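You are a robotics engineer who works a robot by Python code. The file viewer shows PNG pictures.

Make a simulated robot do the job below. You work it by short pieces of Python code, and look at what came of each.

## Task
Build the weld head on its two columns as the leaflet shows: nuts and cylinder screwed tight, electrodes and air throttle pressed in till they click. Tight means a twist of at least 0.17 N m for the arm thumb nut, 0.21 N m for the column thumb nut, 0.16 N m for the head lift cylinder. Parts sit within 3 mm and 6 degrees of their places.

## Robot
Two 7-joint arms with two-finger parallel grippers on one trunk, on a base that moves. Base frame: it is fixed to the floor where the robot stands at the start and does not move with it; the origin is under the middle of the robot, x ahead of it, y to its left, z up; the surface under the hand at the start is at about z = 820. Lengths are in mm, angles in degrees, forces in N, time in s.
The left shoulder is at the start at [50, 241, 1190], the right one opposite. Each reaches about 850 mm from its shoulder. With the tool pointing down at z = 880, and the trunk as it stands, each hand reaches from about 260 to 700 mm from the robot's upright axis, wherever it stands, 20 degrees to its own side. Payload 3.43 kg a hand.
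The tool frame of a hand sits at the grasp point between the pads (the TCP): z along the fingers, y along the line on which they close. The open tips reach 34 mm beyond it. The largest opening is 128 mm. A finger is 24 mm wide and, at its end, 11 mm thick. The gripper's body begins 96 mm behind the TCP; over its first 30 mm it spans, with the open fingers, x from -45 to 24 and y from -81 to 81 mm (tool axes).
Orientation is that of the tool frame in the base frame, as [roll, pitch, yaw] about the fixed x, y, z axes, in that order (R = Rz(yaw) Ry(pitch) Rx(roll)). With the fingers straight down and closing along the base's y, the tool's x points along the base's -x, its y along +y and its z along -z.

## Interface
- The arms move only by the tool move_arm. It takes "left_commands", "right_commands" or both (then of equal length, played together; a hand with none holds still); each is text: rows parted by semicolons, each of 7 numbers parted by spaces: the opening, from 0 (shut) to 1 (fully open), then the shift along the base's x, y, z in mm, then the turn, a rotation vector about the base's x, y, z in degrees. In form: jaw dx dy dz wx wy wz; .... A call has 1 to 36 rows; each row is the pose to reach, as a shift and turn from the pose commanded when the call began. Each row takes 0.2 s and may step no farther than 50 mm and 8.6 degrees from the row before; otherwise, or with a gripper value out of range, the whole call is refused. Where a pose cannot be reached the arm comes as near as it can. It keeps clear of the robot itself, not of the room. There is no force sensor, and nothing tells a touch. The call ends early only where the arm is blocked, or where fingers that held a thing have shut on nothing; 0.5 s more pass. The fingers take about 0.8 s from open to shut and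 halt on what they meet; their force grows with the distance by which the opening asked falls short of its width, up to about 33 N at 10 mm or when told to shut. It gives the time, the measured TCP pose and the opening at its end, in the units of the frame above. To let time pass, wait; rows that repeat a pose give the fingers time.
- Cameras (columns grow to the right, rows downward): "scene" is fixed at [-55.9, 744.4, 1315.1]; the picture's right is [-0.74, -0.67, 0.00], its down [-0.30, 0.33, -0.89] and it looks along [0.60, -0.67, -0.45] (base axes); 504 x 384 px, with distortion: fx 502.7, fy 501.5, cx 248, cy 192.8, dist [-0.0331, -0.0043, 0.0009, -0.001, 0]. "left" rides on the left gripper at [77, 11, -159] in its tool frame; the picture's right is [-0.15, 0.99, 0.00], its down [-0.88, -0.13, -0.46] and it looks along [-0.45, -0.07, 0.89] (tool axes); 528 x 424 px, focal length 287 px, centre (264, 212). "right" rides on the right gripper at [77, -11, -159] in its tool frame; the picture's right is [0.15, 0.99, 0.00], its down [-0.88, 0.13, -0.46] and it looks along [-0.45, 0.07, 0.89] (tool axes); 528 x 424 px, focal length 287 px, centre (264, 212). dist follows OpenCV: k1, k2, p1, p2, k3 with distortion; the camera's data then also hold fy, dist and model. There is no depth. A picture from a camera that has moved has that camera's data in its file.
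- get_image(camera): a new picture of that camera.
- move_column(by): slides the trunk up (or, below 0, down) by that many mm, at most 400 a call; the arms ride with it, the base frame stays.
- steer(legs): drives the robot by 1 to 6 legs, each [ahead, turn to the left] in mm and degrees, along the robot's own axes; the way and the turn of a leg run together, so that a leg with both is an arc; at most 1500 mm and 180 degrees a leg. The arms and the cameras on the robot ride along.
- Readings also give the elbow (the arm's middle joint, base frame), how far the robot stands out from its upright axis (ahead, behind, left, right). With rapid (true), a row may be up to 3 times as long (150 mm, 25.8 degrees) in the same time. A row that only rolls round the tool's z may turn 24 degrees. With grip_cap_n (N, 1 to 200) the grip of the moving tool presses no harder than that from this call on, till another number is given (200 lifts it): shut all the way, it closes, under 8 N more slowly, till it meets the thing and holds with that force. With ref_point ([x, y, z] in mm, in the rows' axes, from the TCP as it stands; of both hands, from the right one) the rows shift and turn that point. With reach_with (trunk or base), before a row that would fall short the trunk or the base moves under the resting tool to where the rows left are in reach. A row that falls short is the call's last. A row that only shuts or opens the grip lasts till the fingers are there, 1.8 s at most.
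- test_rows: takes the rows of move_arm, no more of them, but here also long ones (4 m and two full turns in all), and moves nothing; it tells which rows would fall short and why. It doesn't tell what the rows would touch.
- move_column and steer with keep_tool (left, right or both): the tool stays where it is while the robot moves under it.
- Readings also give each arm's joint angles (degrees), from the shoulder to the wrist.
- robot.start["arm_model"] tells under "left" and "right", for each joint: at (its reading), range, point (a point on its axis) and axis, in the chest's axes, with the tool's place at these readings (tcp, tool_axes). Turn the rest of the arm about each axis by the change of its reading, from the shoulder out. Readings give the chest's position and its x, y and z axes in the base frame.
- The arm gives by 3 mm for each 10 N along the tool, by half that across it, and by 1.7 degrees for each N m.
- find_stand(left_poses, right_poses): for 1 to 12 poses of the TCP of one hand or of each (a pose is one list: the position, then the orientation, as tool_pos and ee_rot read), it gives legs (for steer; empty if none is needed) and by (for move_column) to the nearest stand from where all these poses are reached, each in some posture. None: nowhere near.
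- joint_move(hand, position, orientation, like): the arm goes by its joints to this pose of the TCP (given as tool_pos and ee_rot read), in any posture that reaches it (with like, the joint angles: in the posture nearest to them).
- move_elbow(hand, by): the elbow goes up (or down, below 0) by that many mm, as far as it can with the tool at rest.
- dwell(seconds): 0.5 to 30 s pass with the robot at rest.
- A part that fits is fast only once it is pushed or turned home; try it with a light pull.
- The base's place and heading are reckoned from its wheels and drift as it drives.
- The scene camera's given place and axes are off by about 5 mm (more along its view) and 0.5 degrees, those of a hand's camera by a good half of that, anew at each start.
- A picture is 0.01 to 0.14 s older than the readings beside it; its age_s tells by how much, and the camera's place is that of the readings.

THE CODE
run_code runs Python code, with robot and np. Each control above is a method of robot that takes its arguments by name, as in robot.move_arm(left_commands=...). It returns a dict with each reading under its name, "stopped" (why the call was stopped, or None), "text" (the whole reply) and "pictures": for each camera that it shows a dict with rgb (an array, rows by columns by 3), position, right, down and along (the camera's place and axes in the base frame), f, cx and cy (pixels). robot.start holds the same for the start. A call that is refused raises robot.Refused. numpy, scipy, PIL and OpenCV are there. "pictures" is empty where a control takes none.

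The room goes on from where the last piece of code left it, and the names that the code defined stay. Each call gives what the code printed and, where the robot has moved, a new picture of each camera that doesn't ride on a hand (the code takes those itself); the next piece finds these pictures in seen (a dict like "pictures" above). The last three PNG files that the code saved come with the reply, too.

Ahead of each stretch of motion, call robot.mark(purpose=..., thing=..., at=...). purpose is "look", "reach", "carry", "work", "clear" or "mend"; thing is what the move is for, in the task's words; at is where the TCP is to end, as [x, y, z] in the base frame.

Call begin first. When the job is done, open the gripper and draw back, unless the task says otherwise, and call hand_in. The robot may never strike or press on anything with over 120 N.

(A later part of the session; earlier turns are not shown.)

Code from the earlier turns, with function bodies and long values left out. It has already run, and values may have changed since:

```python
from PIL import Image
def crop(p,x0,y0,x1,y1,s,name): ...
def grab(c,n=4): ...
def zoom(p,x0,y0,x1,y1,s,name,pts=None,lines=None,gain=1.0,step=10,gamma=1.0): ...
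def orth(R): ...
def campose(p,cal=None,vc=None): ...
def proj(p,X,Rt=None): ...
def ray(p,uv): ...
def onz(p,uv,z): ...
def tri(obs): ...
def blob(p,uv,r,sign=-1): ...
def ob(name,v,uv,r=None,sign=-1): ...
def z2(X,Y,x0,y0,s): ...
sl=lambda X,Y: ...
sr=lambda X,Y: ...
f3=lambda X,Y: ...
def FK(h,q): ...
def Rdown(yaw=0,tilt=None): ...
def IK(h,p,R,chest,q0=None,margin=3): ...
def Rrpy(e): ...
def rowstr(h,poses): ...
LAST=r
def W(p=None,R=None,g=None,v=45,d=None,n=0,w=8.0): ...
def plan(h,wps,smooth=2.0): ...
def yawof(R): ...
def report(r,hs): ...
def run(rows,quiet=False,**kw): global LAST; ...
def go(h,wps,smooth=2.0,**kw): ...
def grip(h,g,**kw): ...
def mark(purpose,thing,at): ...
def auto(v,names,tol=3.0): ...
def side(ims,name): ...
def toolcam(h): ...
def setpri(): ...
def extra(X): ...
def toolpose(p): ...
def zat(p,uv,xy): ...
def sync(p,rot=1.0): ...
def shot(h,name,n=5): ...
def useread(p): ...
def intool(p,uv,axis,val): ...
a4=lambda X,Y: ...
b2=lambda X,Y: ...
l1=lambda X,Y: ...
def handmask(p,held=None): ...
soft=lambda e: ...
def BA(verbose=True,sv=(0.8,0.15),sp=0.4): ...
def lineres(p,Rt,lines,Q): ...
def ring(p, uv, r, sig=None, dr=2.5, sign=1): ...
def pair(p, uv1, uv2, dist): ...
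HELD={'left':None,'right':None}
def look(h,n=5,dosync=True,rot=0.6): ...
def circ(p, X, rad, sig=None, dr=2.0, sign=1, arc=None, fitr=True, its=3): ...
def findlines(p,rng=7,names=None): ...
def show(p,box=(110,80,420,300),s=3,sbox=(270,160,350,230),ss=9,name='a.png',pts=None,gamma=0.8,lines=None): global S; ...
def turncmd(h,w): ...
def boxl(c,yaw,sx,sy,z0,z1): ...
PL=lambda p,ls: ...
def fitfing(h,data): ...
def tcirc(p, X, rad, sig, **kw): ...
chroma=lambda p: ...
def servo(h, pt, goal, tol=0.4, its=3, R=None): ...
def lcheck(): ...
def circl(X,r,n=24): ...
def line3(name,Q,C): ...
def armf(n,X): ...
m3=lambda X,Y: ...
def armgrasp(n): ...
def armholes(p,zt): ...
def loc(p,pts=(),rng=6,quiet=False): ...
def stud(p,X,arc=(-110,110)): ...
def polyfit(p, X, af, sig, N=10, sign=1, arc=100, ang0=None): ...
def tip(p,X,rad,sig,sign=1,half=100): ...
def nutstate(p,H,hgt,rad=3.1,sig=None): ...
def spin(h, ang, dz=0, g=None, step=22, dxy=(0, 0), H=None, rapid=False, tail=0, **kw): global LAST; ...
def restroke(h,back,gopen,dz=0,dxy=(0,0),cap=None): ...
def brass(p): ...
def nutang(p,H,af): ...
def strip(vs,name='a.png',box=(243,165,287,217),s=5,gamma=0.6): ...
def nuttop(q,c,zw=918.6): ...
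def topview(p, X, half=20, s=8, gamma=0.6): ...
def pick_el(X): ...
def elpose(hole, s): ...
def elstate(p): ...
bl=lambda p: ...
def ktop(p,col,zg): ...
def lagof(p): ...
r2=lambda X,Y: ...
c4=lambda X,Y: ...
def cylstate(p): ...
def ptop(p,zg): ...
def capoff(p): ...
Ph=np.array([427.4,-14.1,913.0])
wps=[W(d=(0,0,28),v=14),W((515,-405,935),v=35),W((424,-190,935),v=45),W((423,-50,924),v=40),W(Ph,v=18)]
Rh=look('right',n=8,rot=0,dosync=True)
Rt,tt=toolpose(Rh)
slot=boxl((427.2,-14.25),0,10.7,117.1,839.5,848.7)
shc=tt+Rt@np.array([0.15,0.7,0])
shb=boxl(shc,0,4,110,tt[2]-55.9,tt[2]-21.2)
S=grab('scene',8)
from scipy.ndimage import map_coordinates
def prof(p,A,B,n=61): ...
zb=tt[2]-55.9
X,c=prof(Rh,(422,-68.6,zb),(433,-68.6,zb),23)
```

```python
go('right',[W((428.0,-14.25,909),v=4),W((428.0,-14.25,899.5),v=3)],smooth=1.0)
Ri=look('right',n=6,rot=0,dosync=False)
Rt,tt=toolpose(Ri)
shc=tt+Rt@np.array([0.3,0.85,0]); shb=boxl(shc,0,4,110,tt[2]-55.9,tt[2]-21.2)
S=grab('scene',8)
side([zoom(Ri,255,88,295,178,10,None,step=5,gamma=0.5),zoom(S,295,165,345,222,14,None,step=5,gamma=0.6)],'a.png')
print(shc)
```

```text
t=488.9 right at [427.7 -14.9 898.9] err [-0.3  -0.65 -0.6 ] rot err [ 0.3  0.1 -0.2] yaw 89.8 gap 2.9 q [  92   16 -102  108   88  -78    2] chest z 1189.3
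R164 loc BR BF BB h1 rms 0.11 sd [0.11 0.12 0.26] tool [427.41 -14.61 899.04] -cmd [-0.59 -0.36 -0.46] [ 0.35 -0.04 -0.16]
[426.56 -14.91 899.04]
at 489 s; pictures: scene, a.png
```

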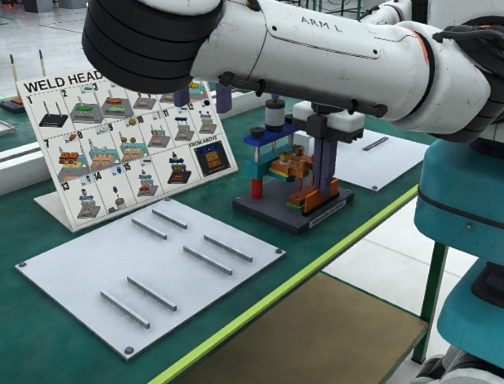

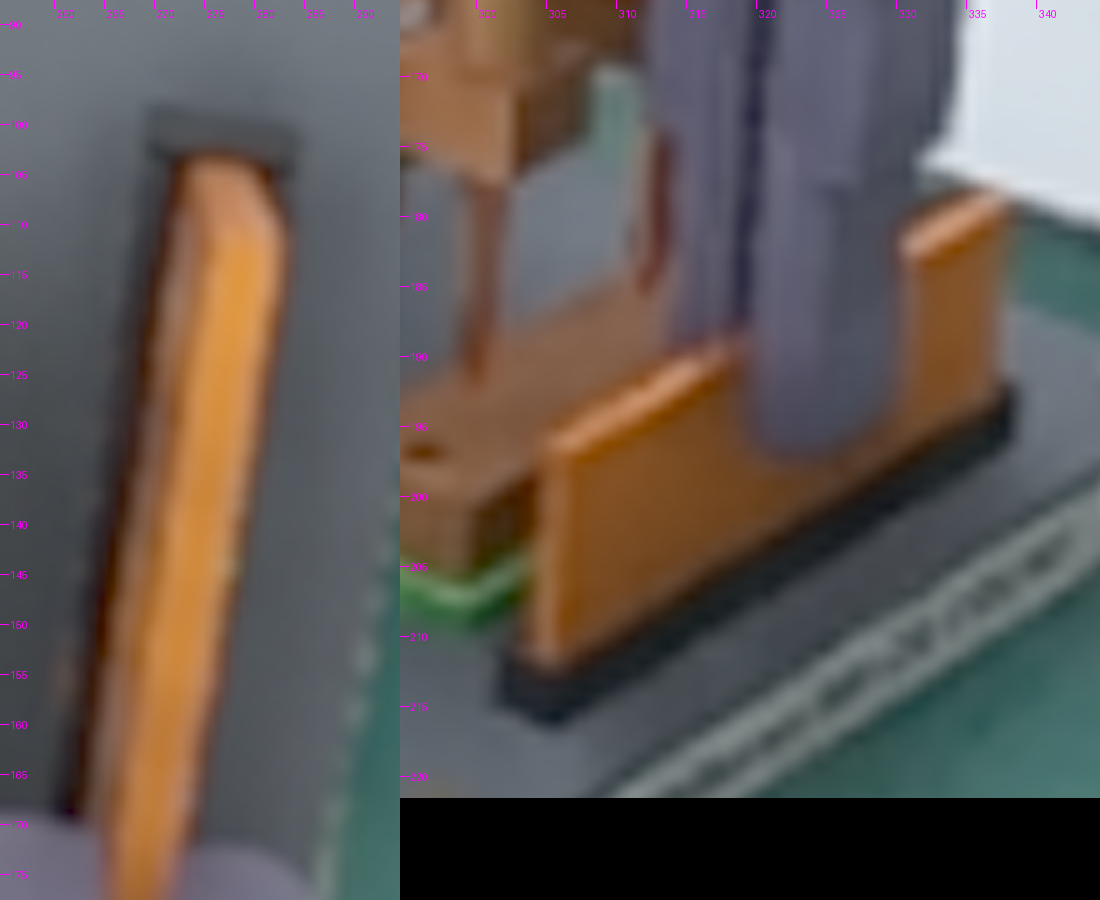

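```python
go('right',[W((428.2,-14.2,894.3),v=2.5)],smooth=1.0)
Rj=look('right',n=6,rot=0,dosync=False)
Rt,tt=toolpose(Rj)
S=grab('scene',8)
shb=boxl((427.1,-14.4),0,4,110,848.7,874.3)
side([zoom(Rj,255,88,295,178,10,None,step=5,gamma=0.5),zoom(S,295,165,345,222,14,None,step=5,gamma=0.6,lines=[proj(S,l) for l in shb])],'a.png')
```

```text
t=489.9 right at [426.  -15.  893.5] err [-2.2 -0.8 -0.8] rot err [-0.  -0.2 -0.2] yaw 89.8 gap 2.9 q [  91   16 -102  108   87  -78    2] chest z 1189.4
R165 loc BR BF BB h1 rms 0.10 sd [0.1  0.11 0.24] tool [426.89 -14.38 894.18] -cmd [-1.31 -0.18 -0.12] [ 0.1  -0.21 -0.07]
at 490 s; pictures: scene, a.png
```

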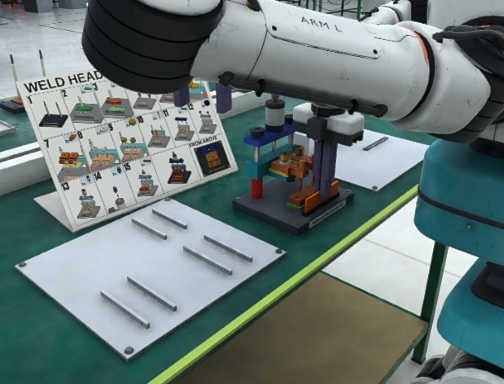

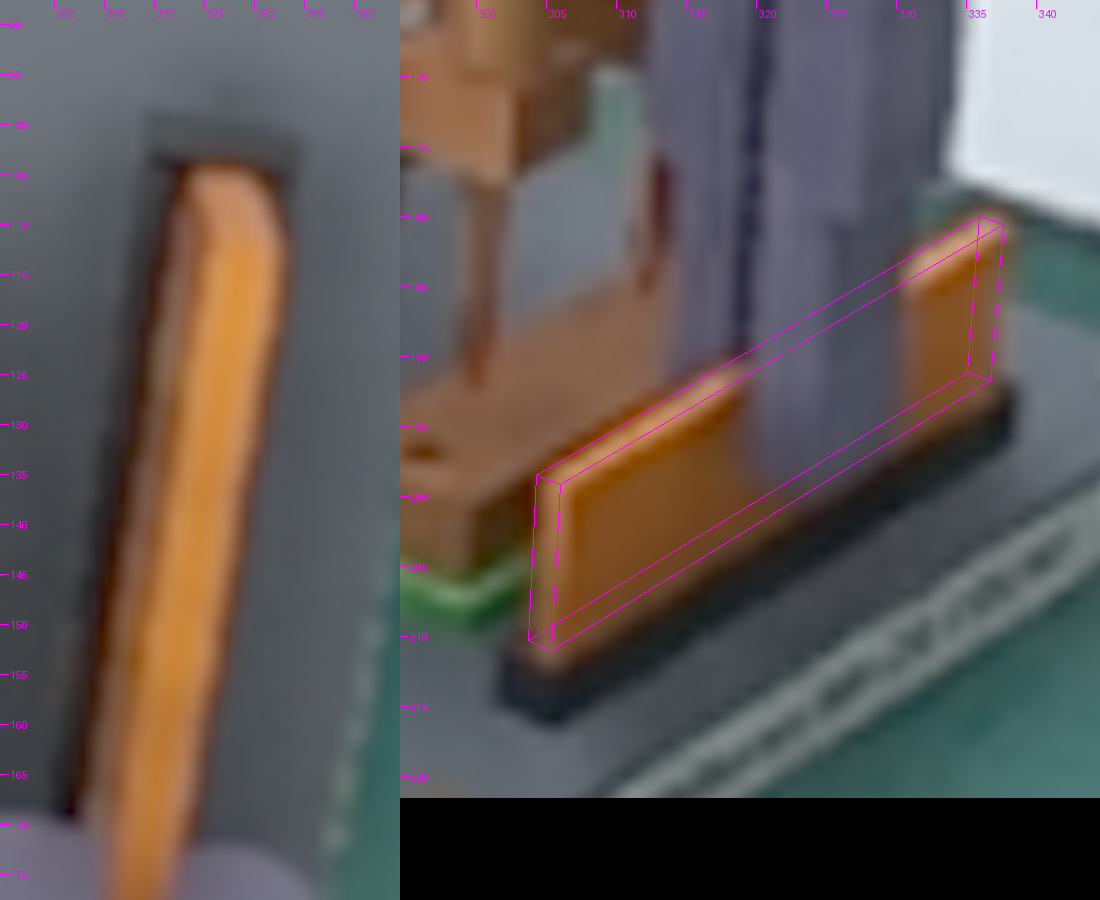

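```python
Pp=np.array([415,-225,1110.])
mark('clear','orange shield',Pp)
grip('right',13)
HELD['right']=None
S0=S
Rk=grab('right',6); S=grab('scene',8)
side([zoom(Rk,190,80,320,290,4,None,step=20,gamma=0.6),zoom(S,295,165,345,222,14,None,step=5,gamma=0.6,lines=[proj(S,l) for l in shb])],'a.png')
```

```text
t=490.7 right at [424.8 -16.2 893.3] err [-3.4 -2.  -1. ] rot err [-0.  -0.1 -0.2] yaw 89.8 gap 12.8 q [  91   16 -103  108   87  -78    2] chest z 1189.4
at 491 s; pictures: scene, a.png
```

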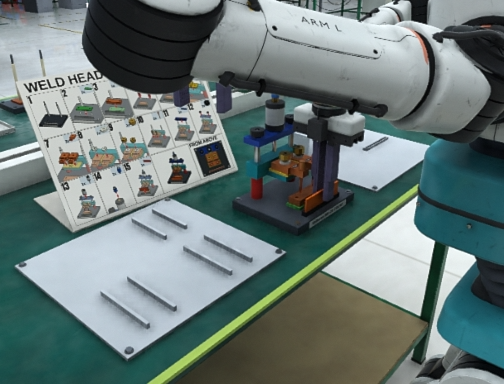

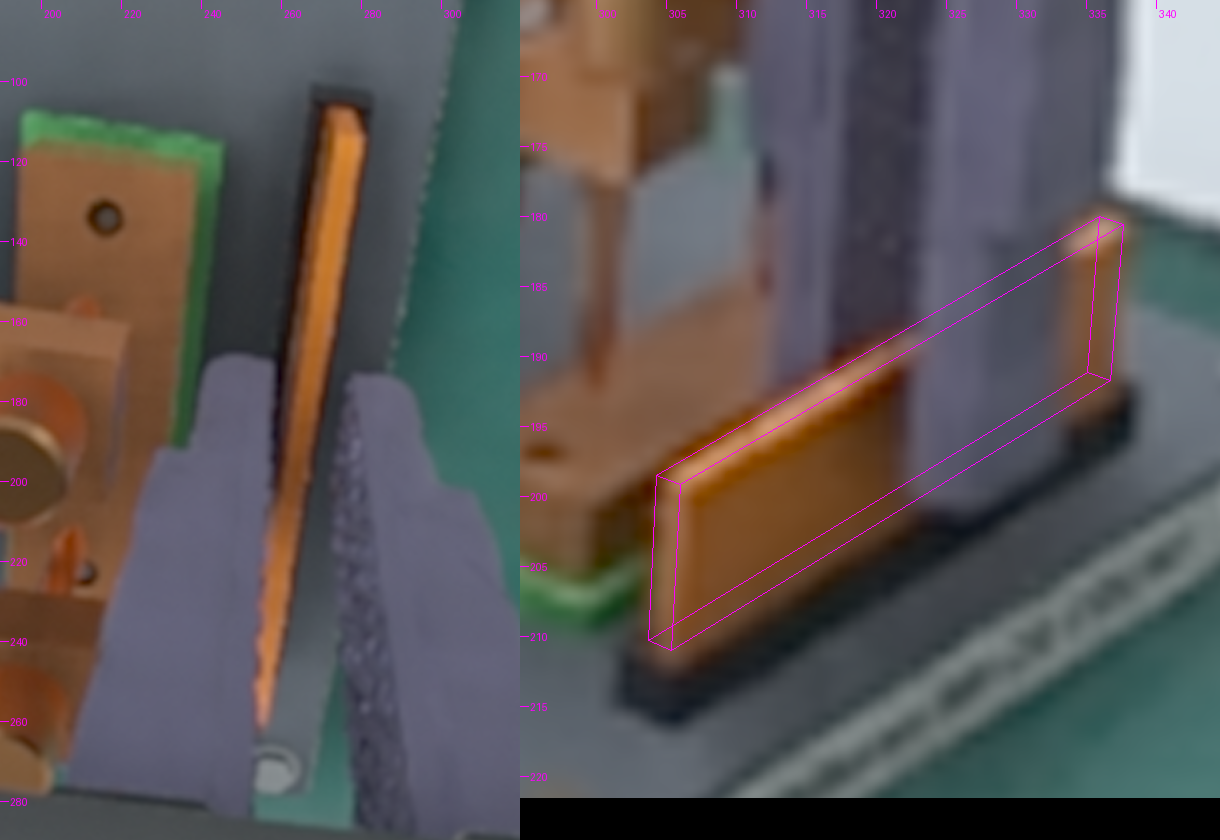

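```python
wps=[W(d=(-0.8,0,32),v=14),W((417,-30,975),v=30,g=13),W((412,-110,1050),v=45,g=35),W(Pp,g=60,v=45)]
rows=plan('right',wps,2.0)
print(robot.test_rows(right_commands=rowstr('right',rows))['text'])
run({'right':rows})
Rf=look('right',n=8,rot=0)
S=grab('scene',10); L=grab('left',8)
zoom(S,225,85,360,240,7,'a.png',gamma=0.7)
zoom(Rf,100,100,400,330,4,'b.png',gamma=0.7,step=20)
zoom(L,380,100,528,275,6,'c.png',gamma=0.9,step=20)
```

```text
every row is in reach
t=493.9 right at [ 411.9 -225.3 1105. ] err [-3.1 -0.3 -5. ] rot err [-0.   0.1  0. ] yaw 90.0 gap 61.0 q [ 112   56  -84  120  113 -104  -22] chest z 1189.3
R166 loc TRin TRf BR BF BB h1 rms 0.10 sd [0.41 0.44 0.52] tool [ 413.46 -225.44 1105.68] -cmd [-1.54 -0.44 -4.32] [0.1  0.08 0.03]
at 494 s; pictures: scene, a.png, b.png, c.png
```

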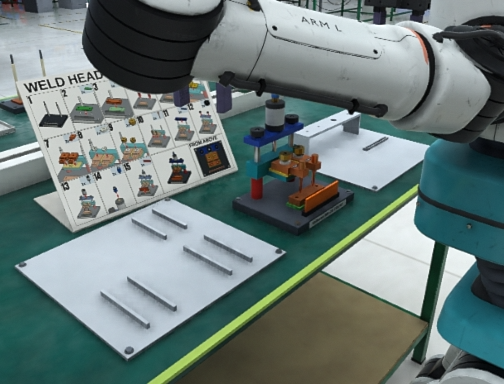

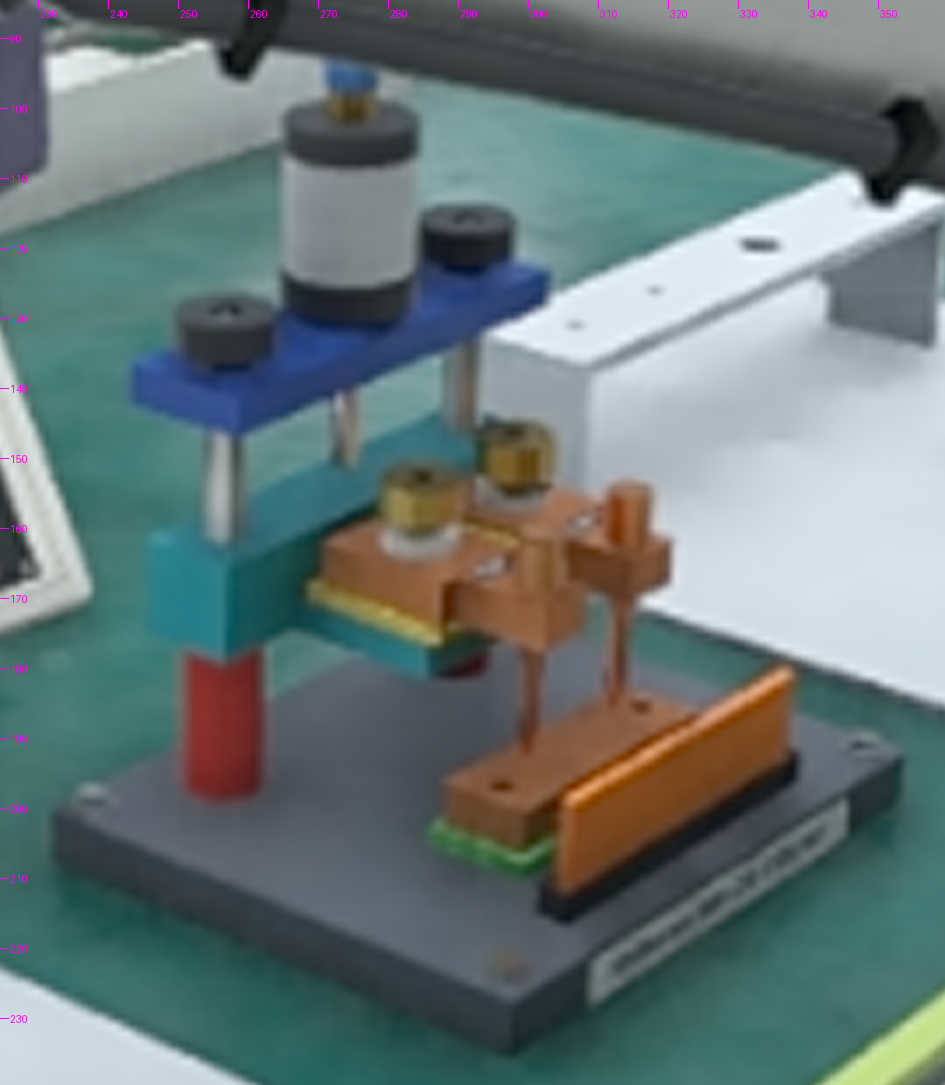

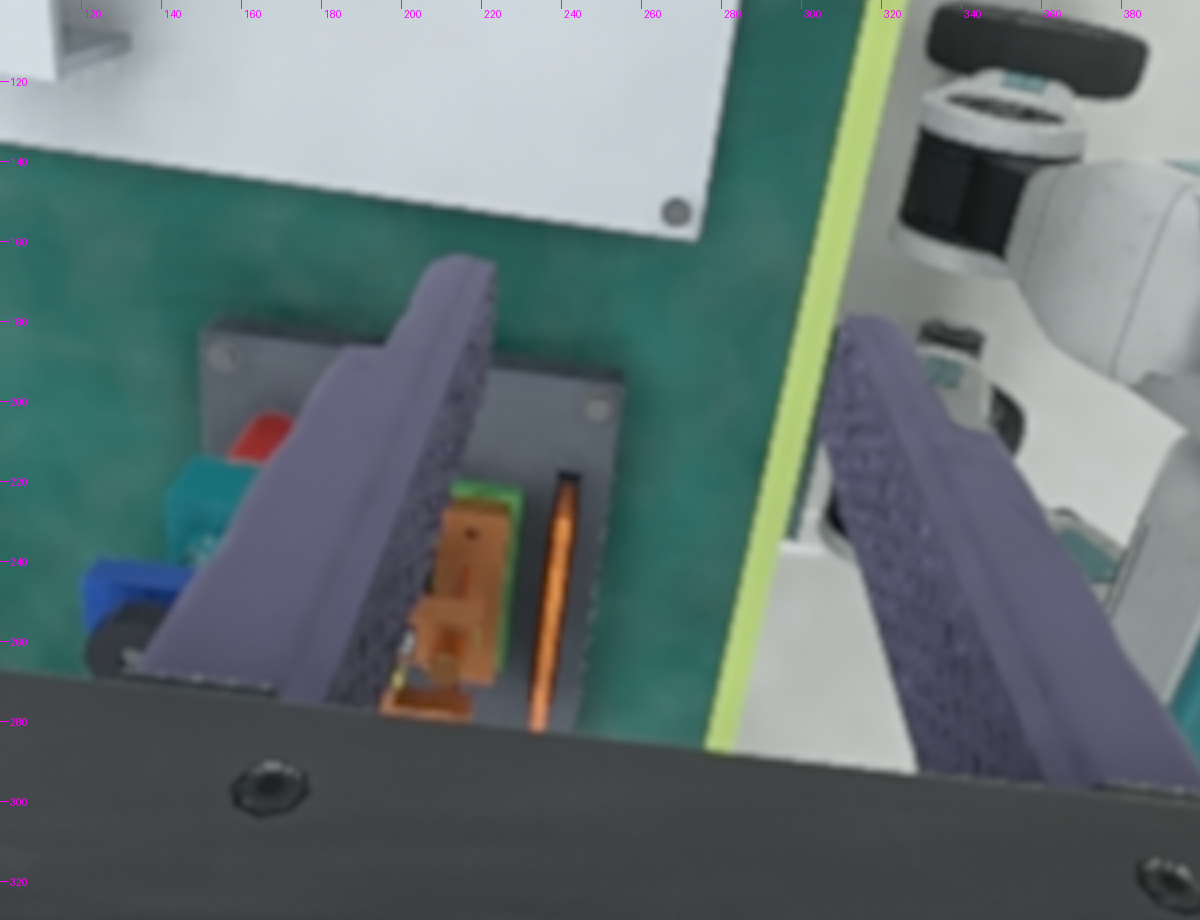

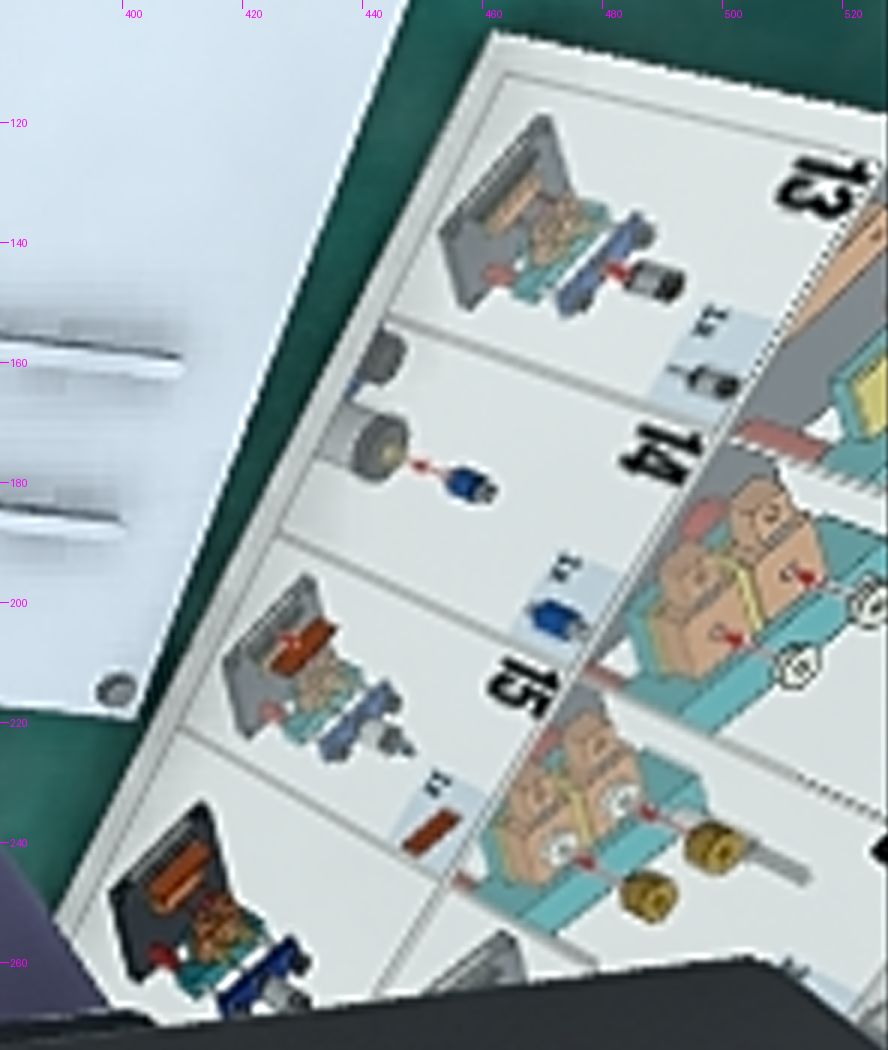

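```python
side([zoom(S,295,165,345,222,14,None,step=5,gamma=0.6,lines=[proj(S,l) for l in shb]),Image.fromarray(Rf['rgb']).resize((990,795))],'a.png')
print(LAST['left_finger_gap'],LAST['right_finger_gap'])
```

```text
53.7 61.0
at 494 s; pictures: a.png
```

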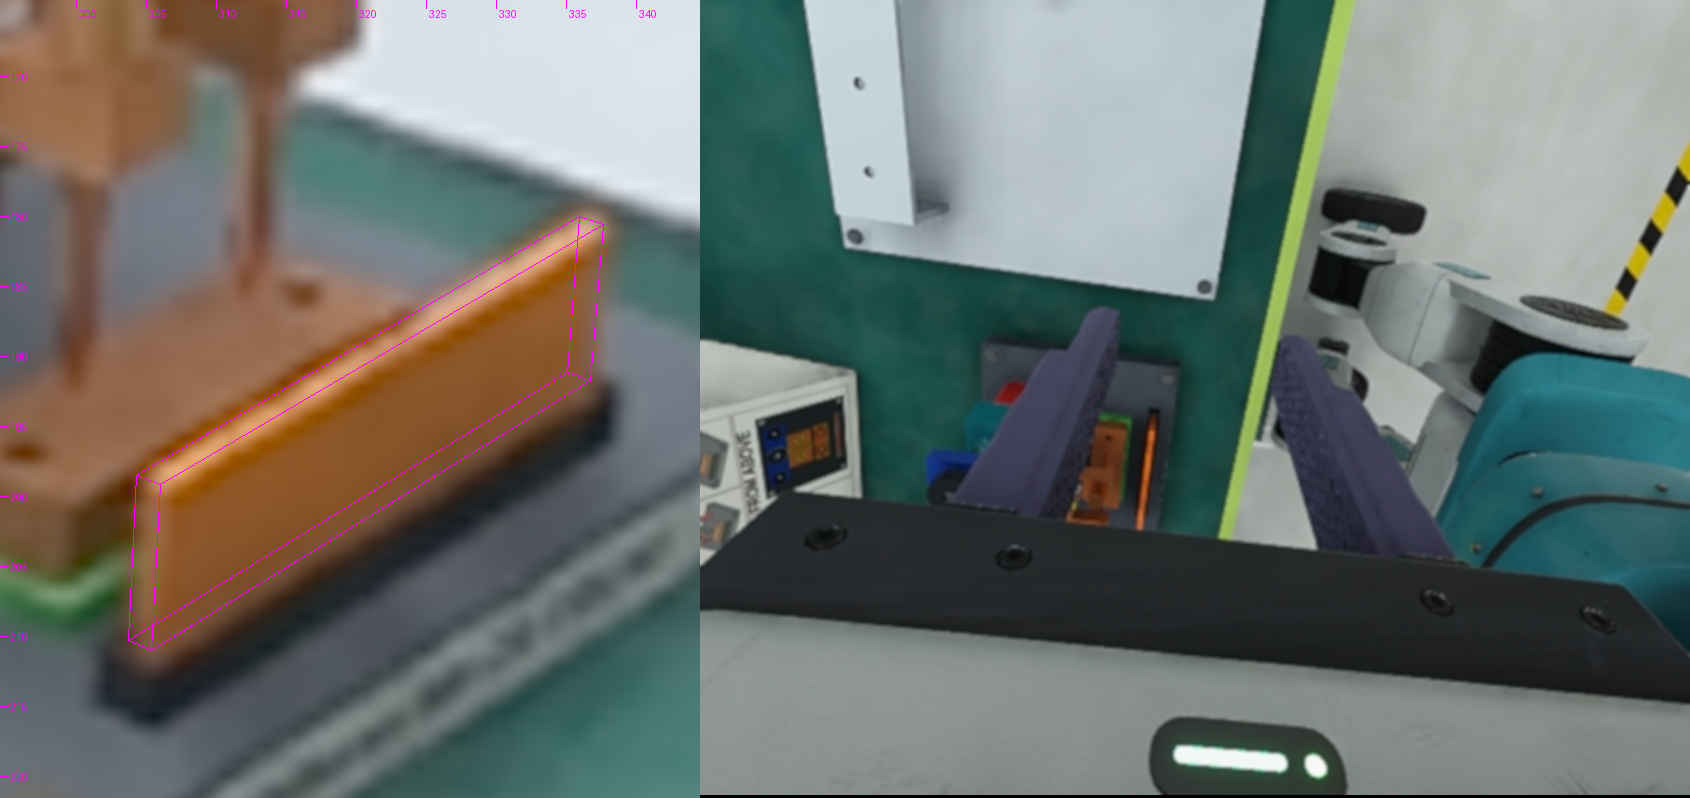

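Request:
hand_in()

```text
Handed in.
```

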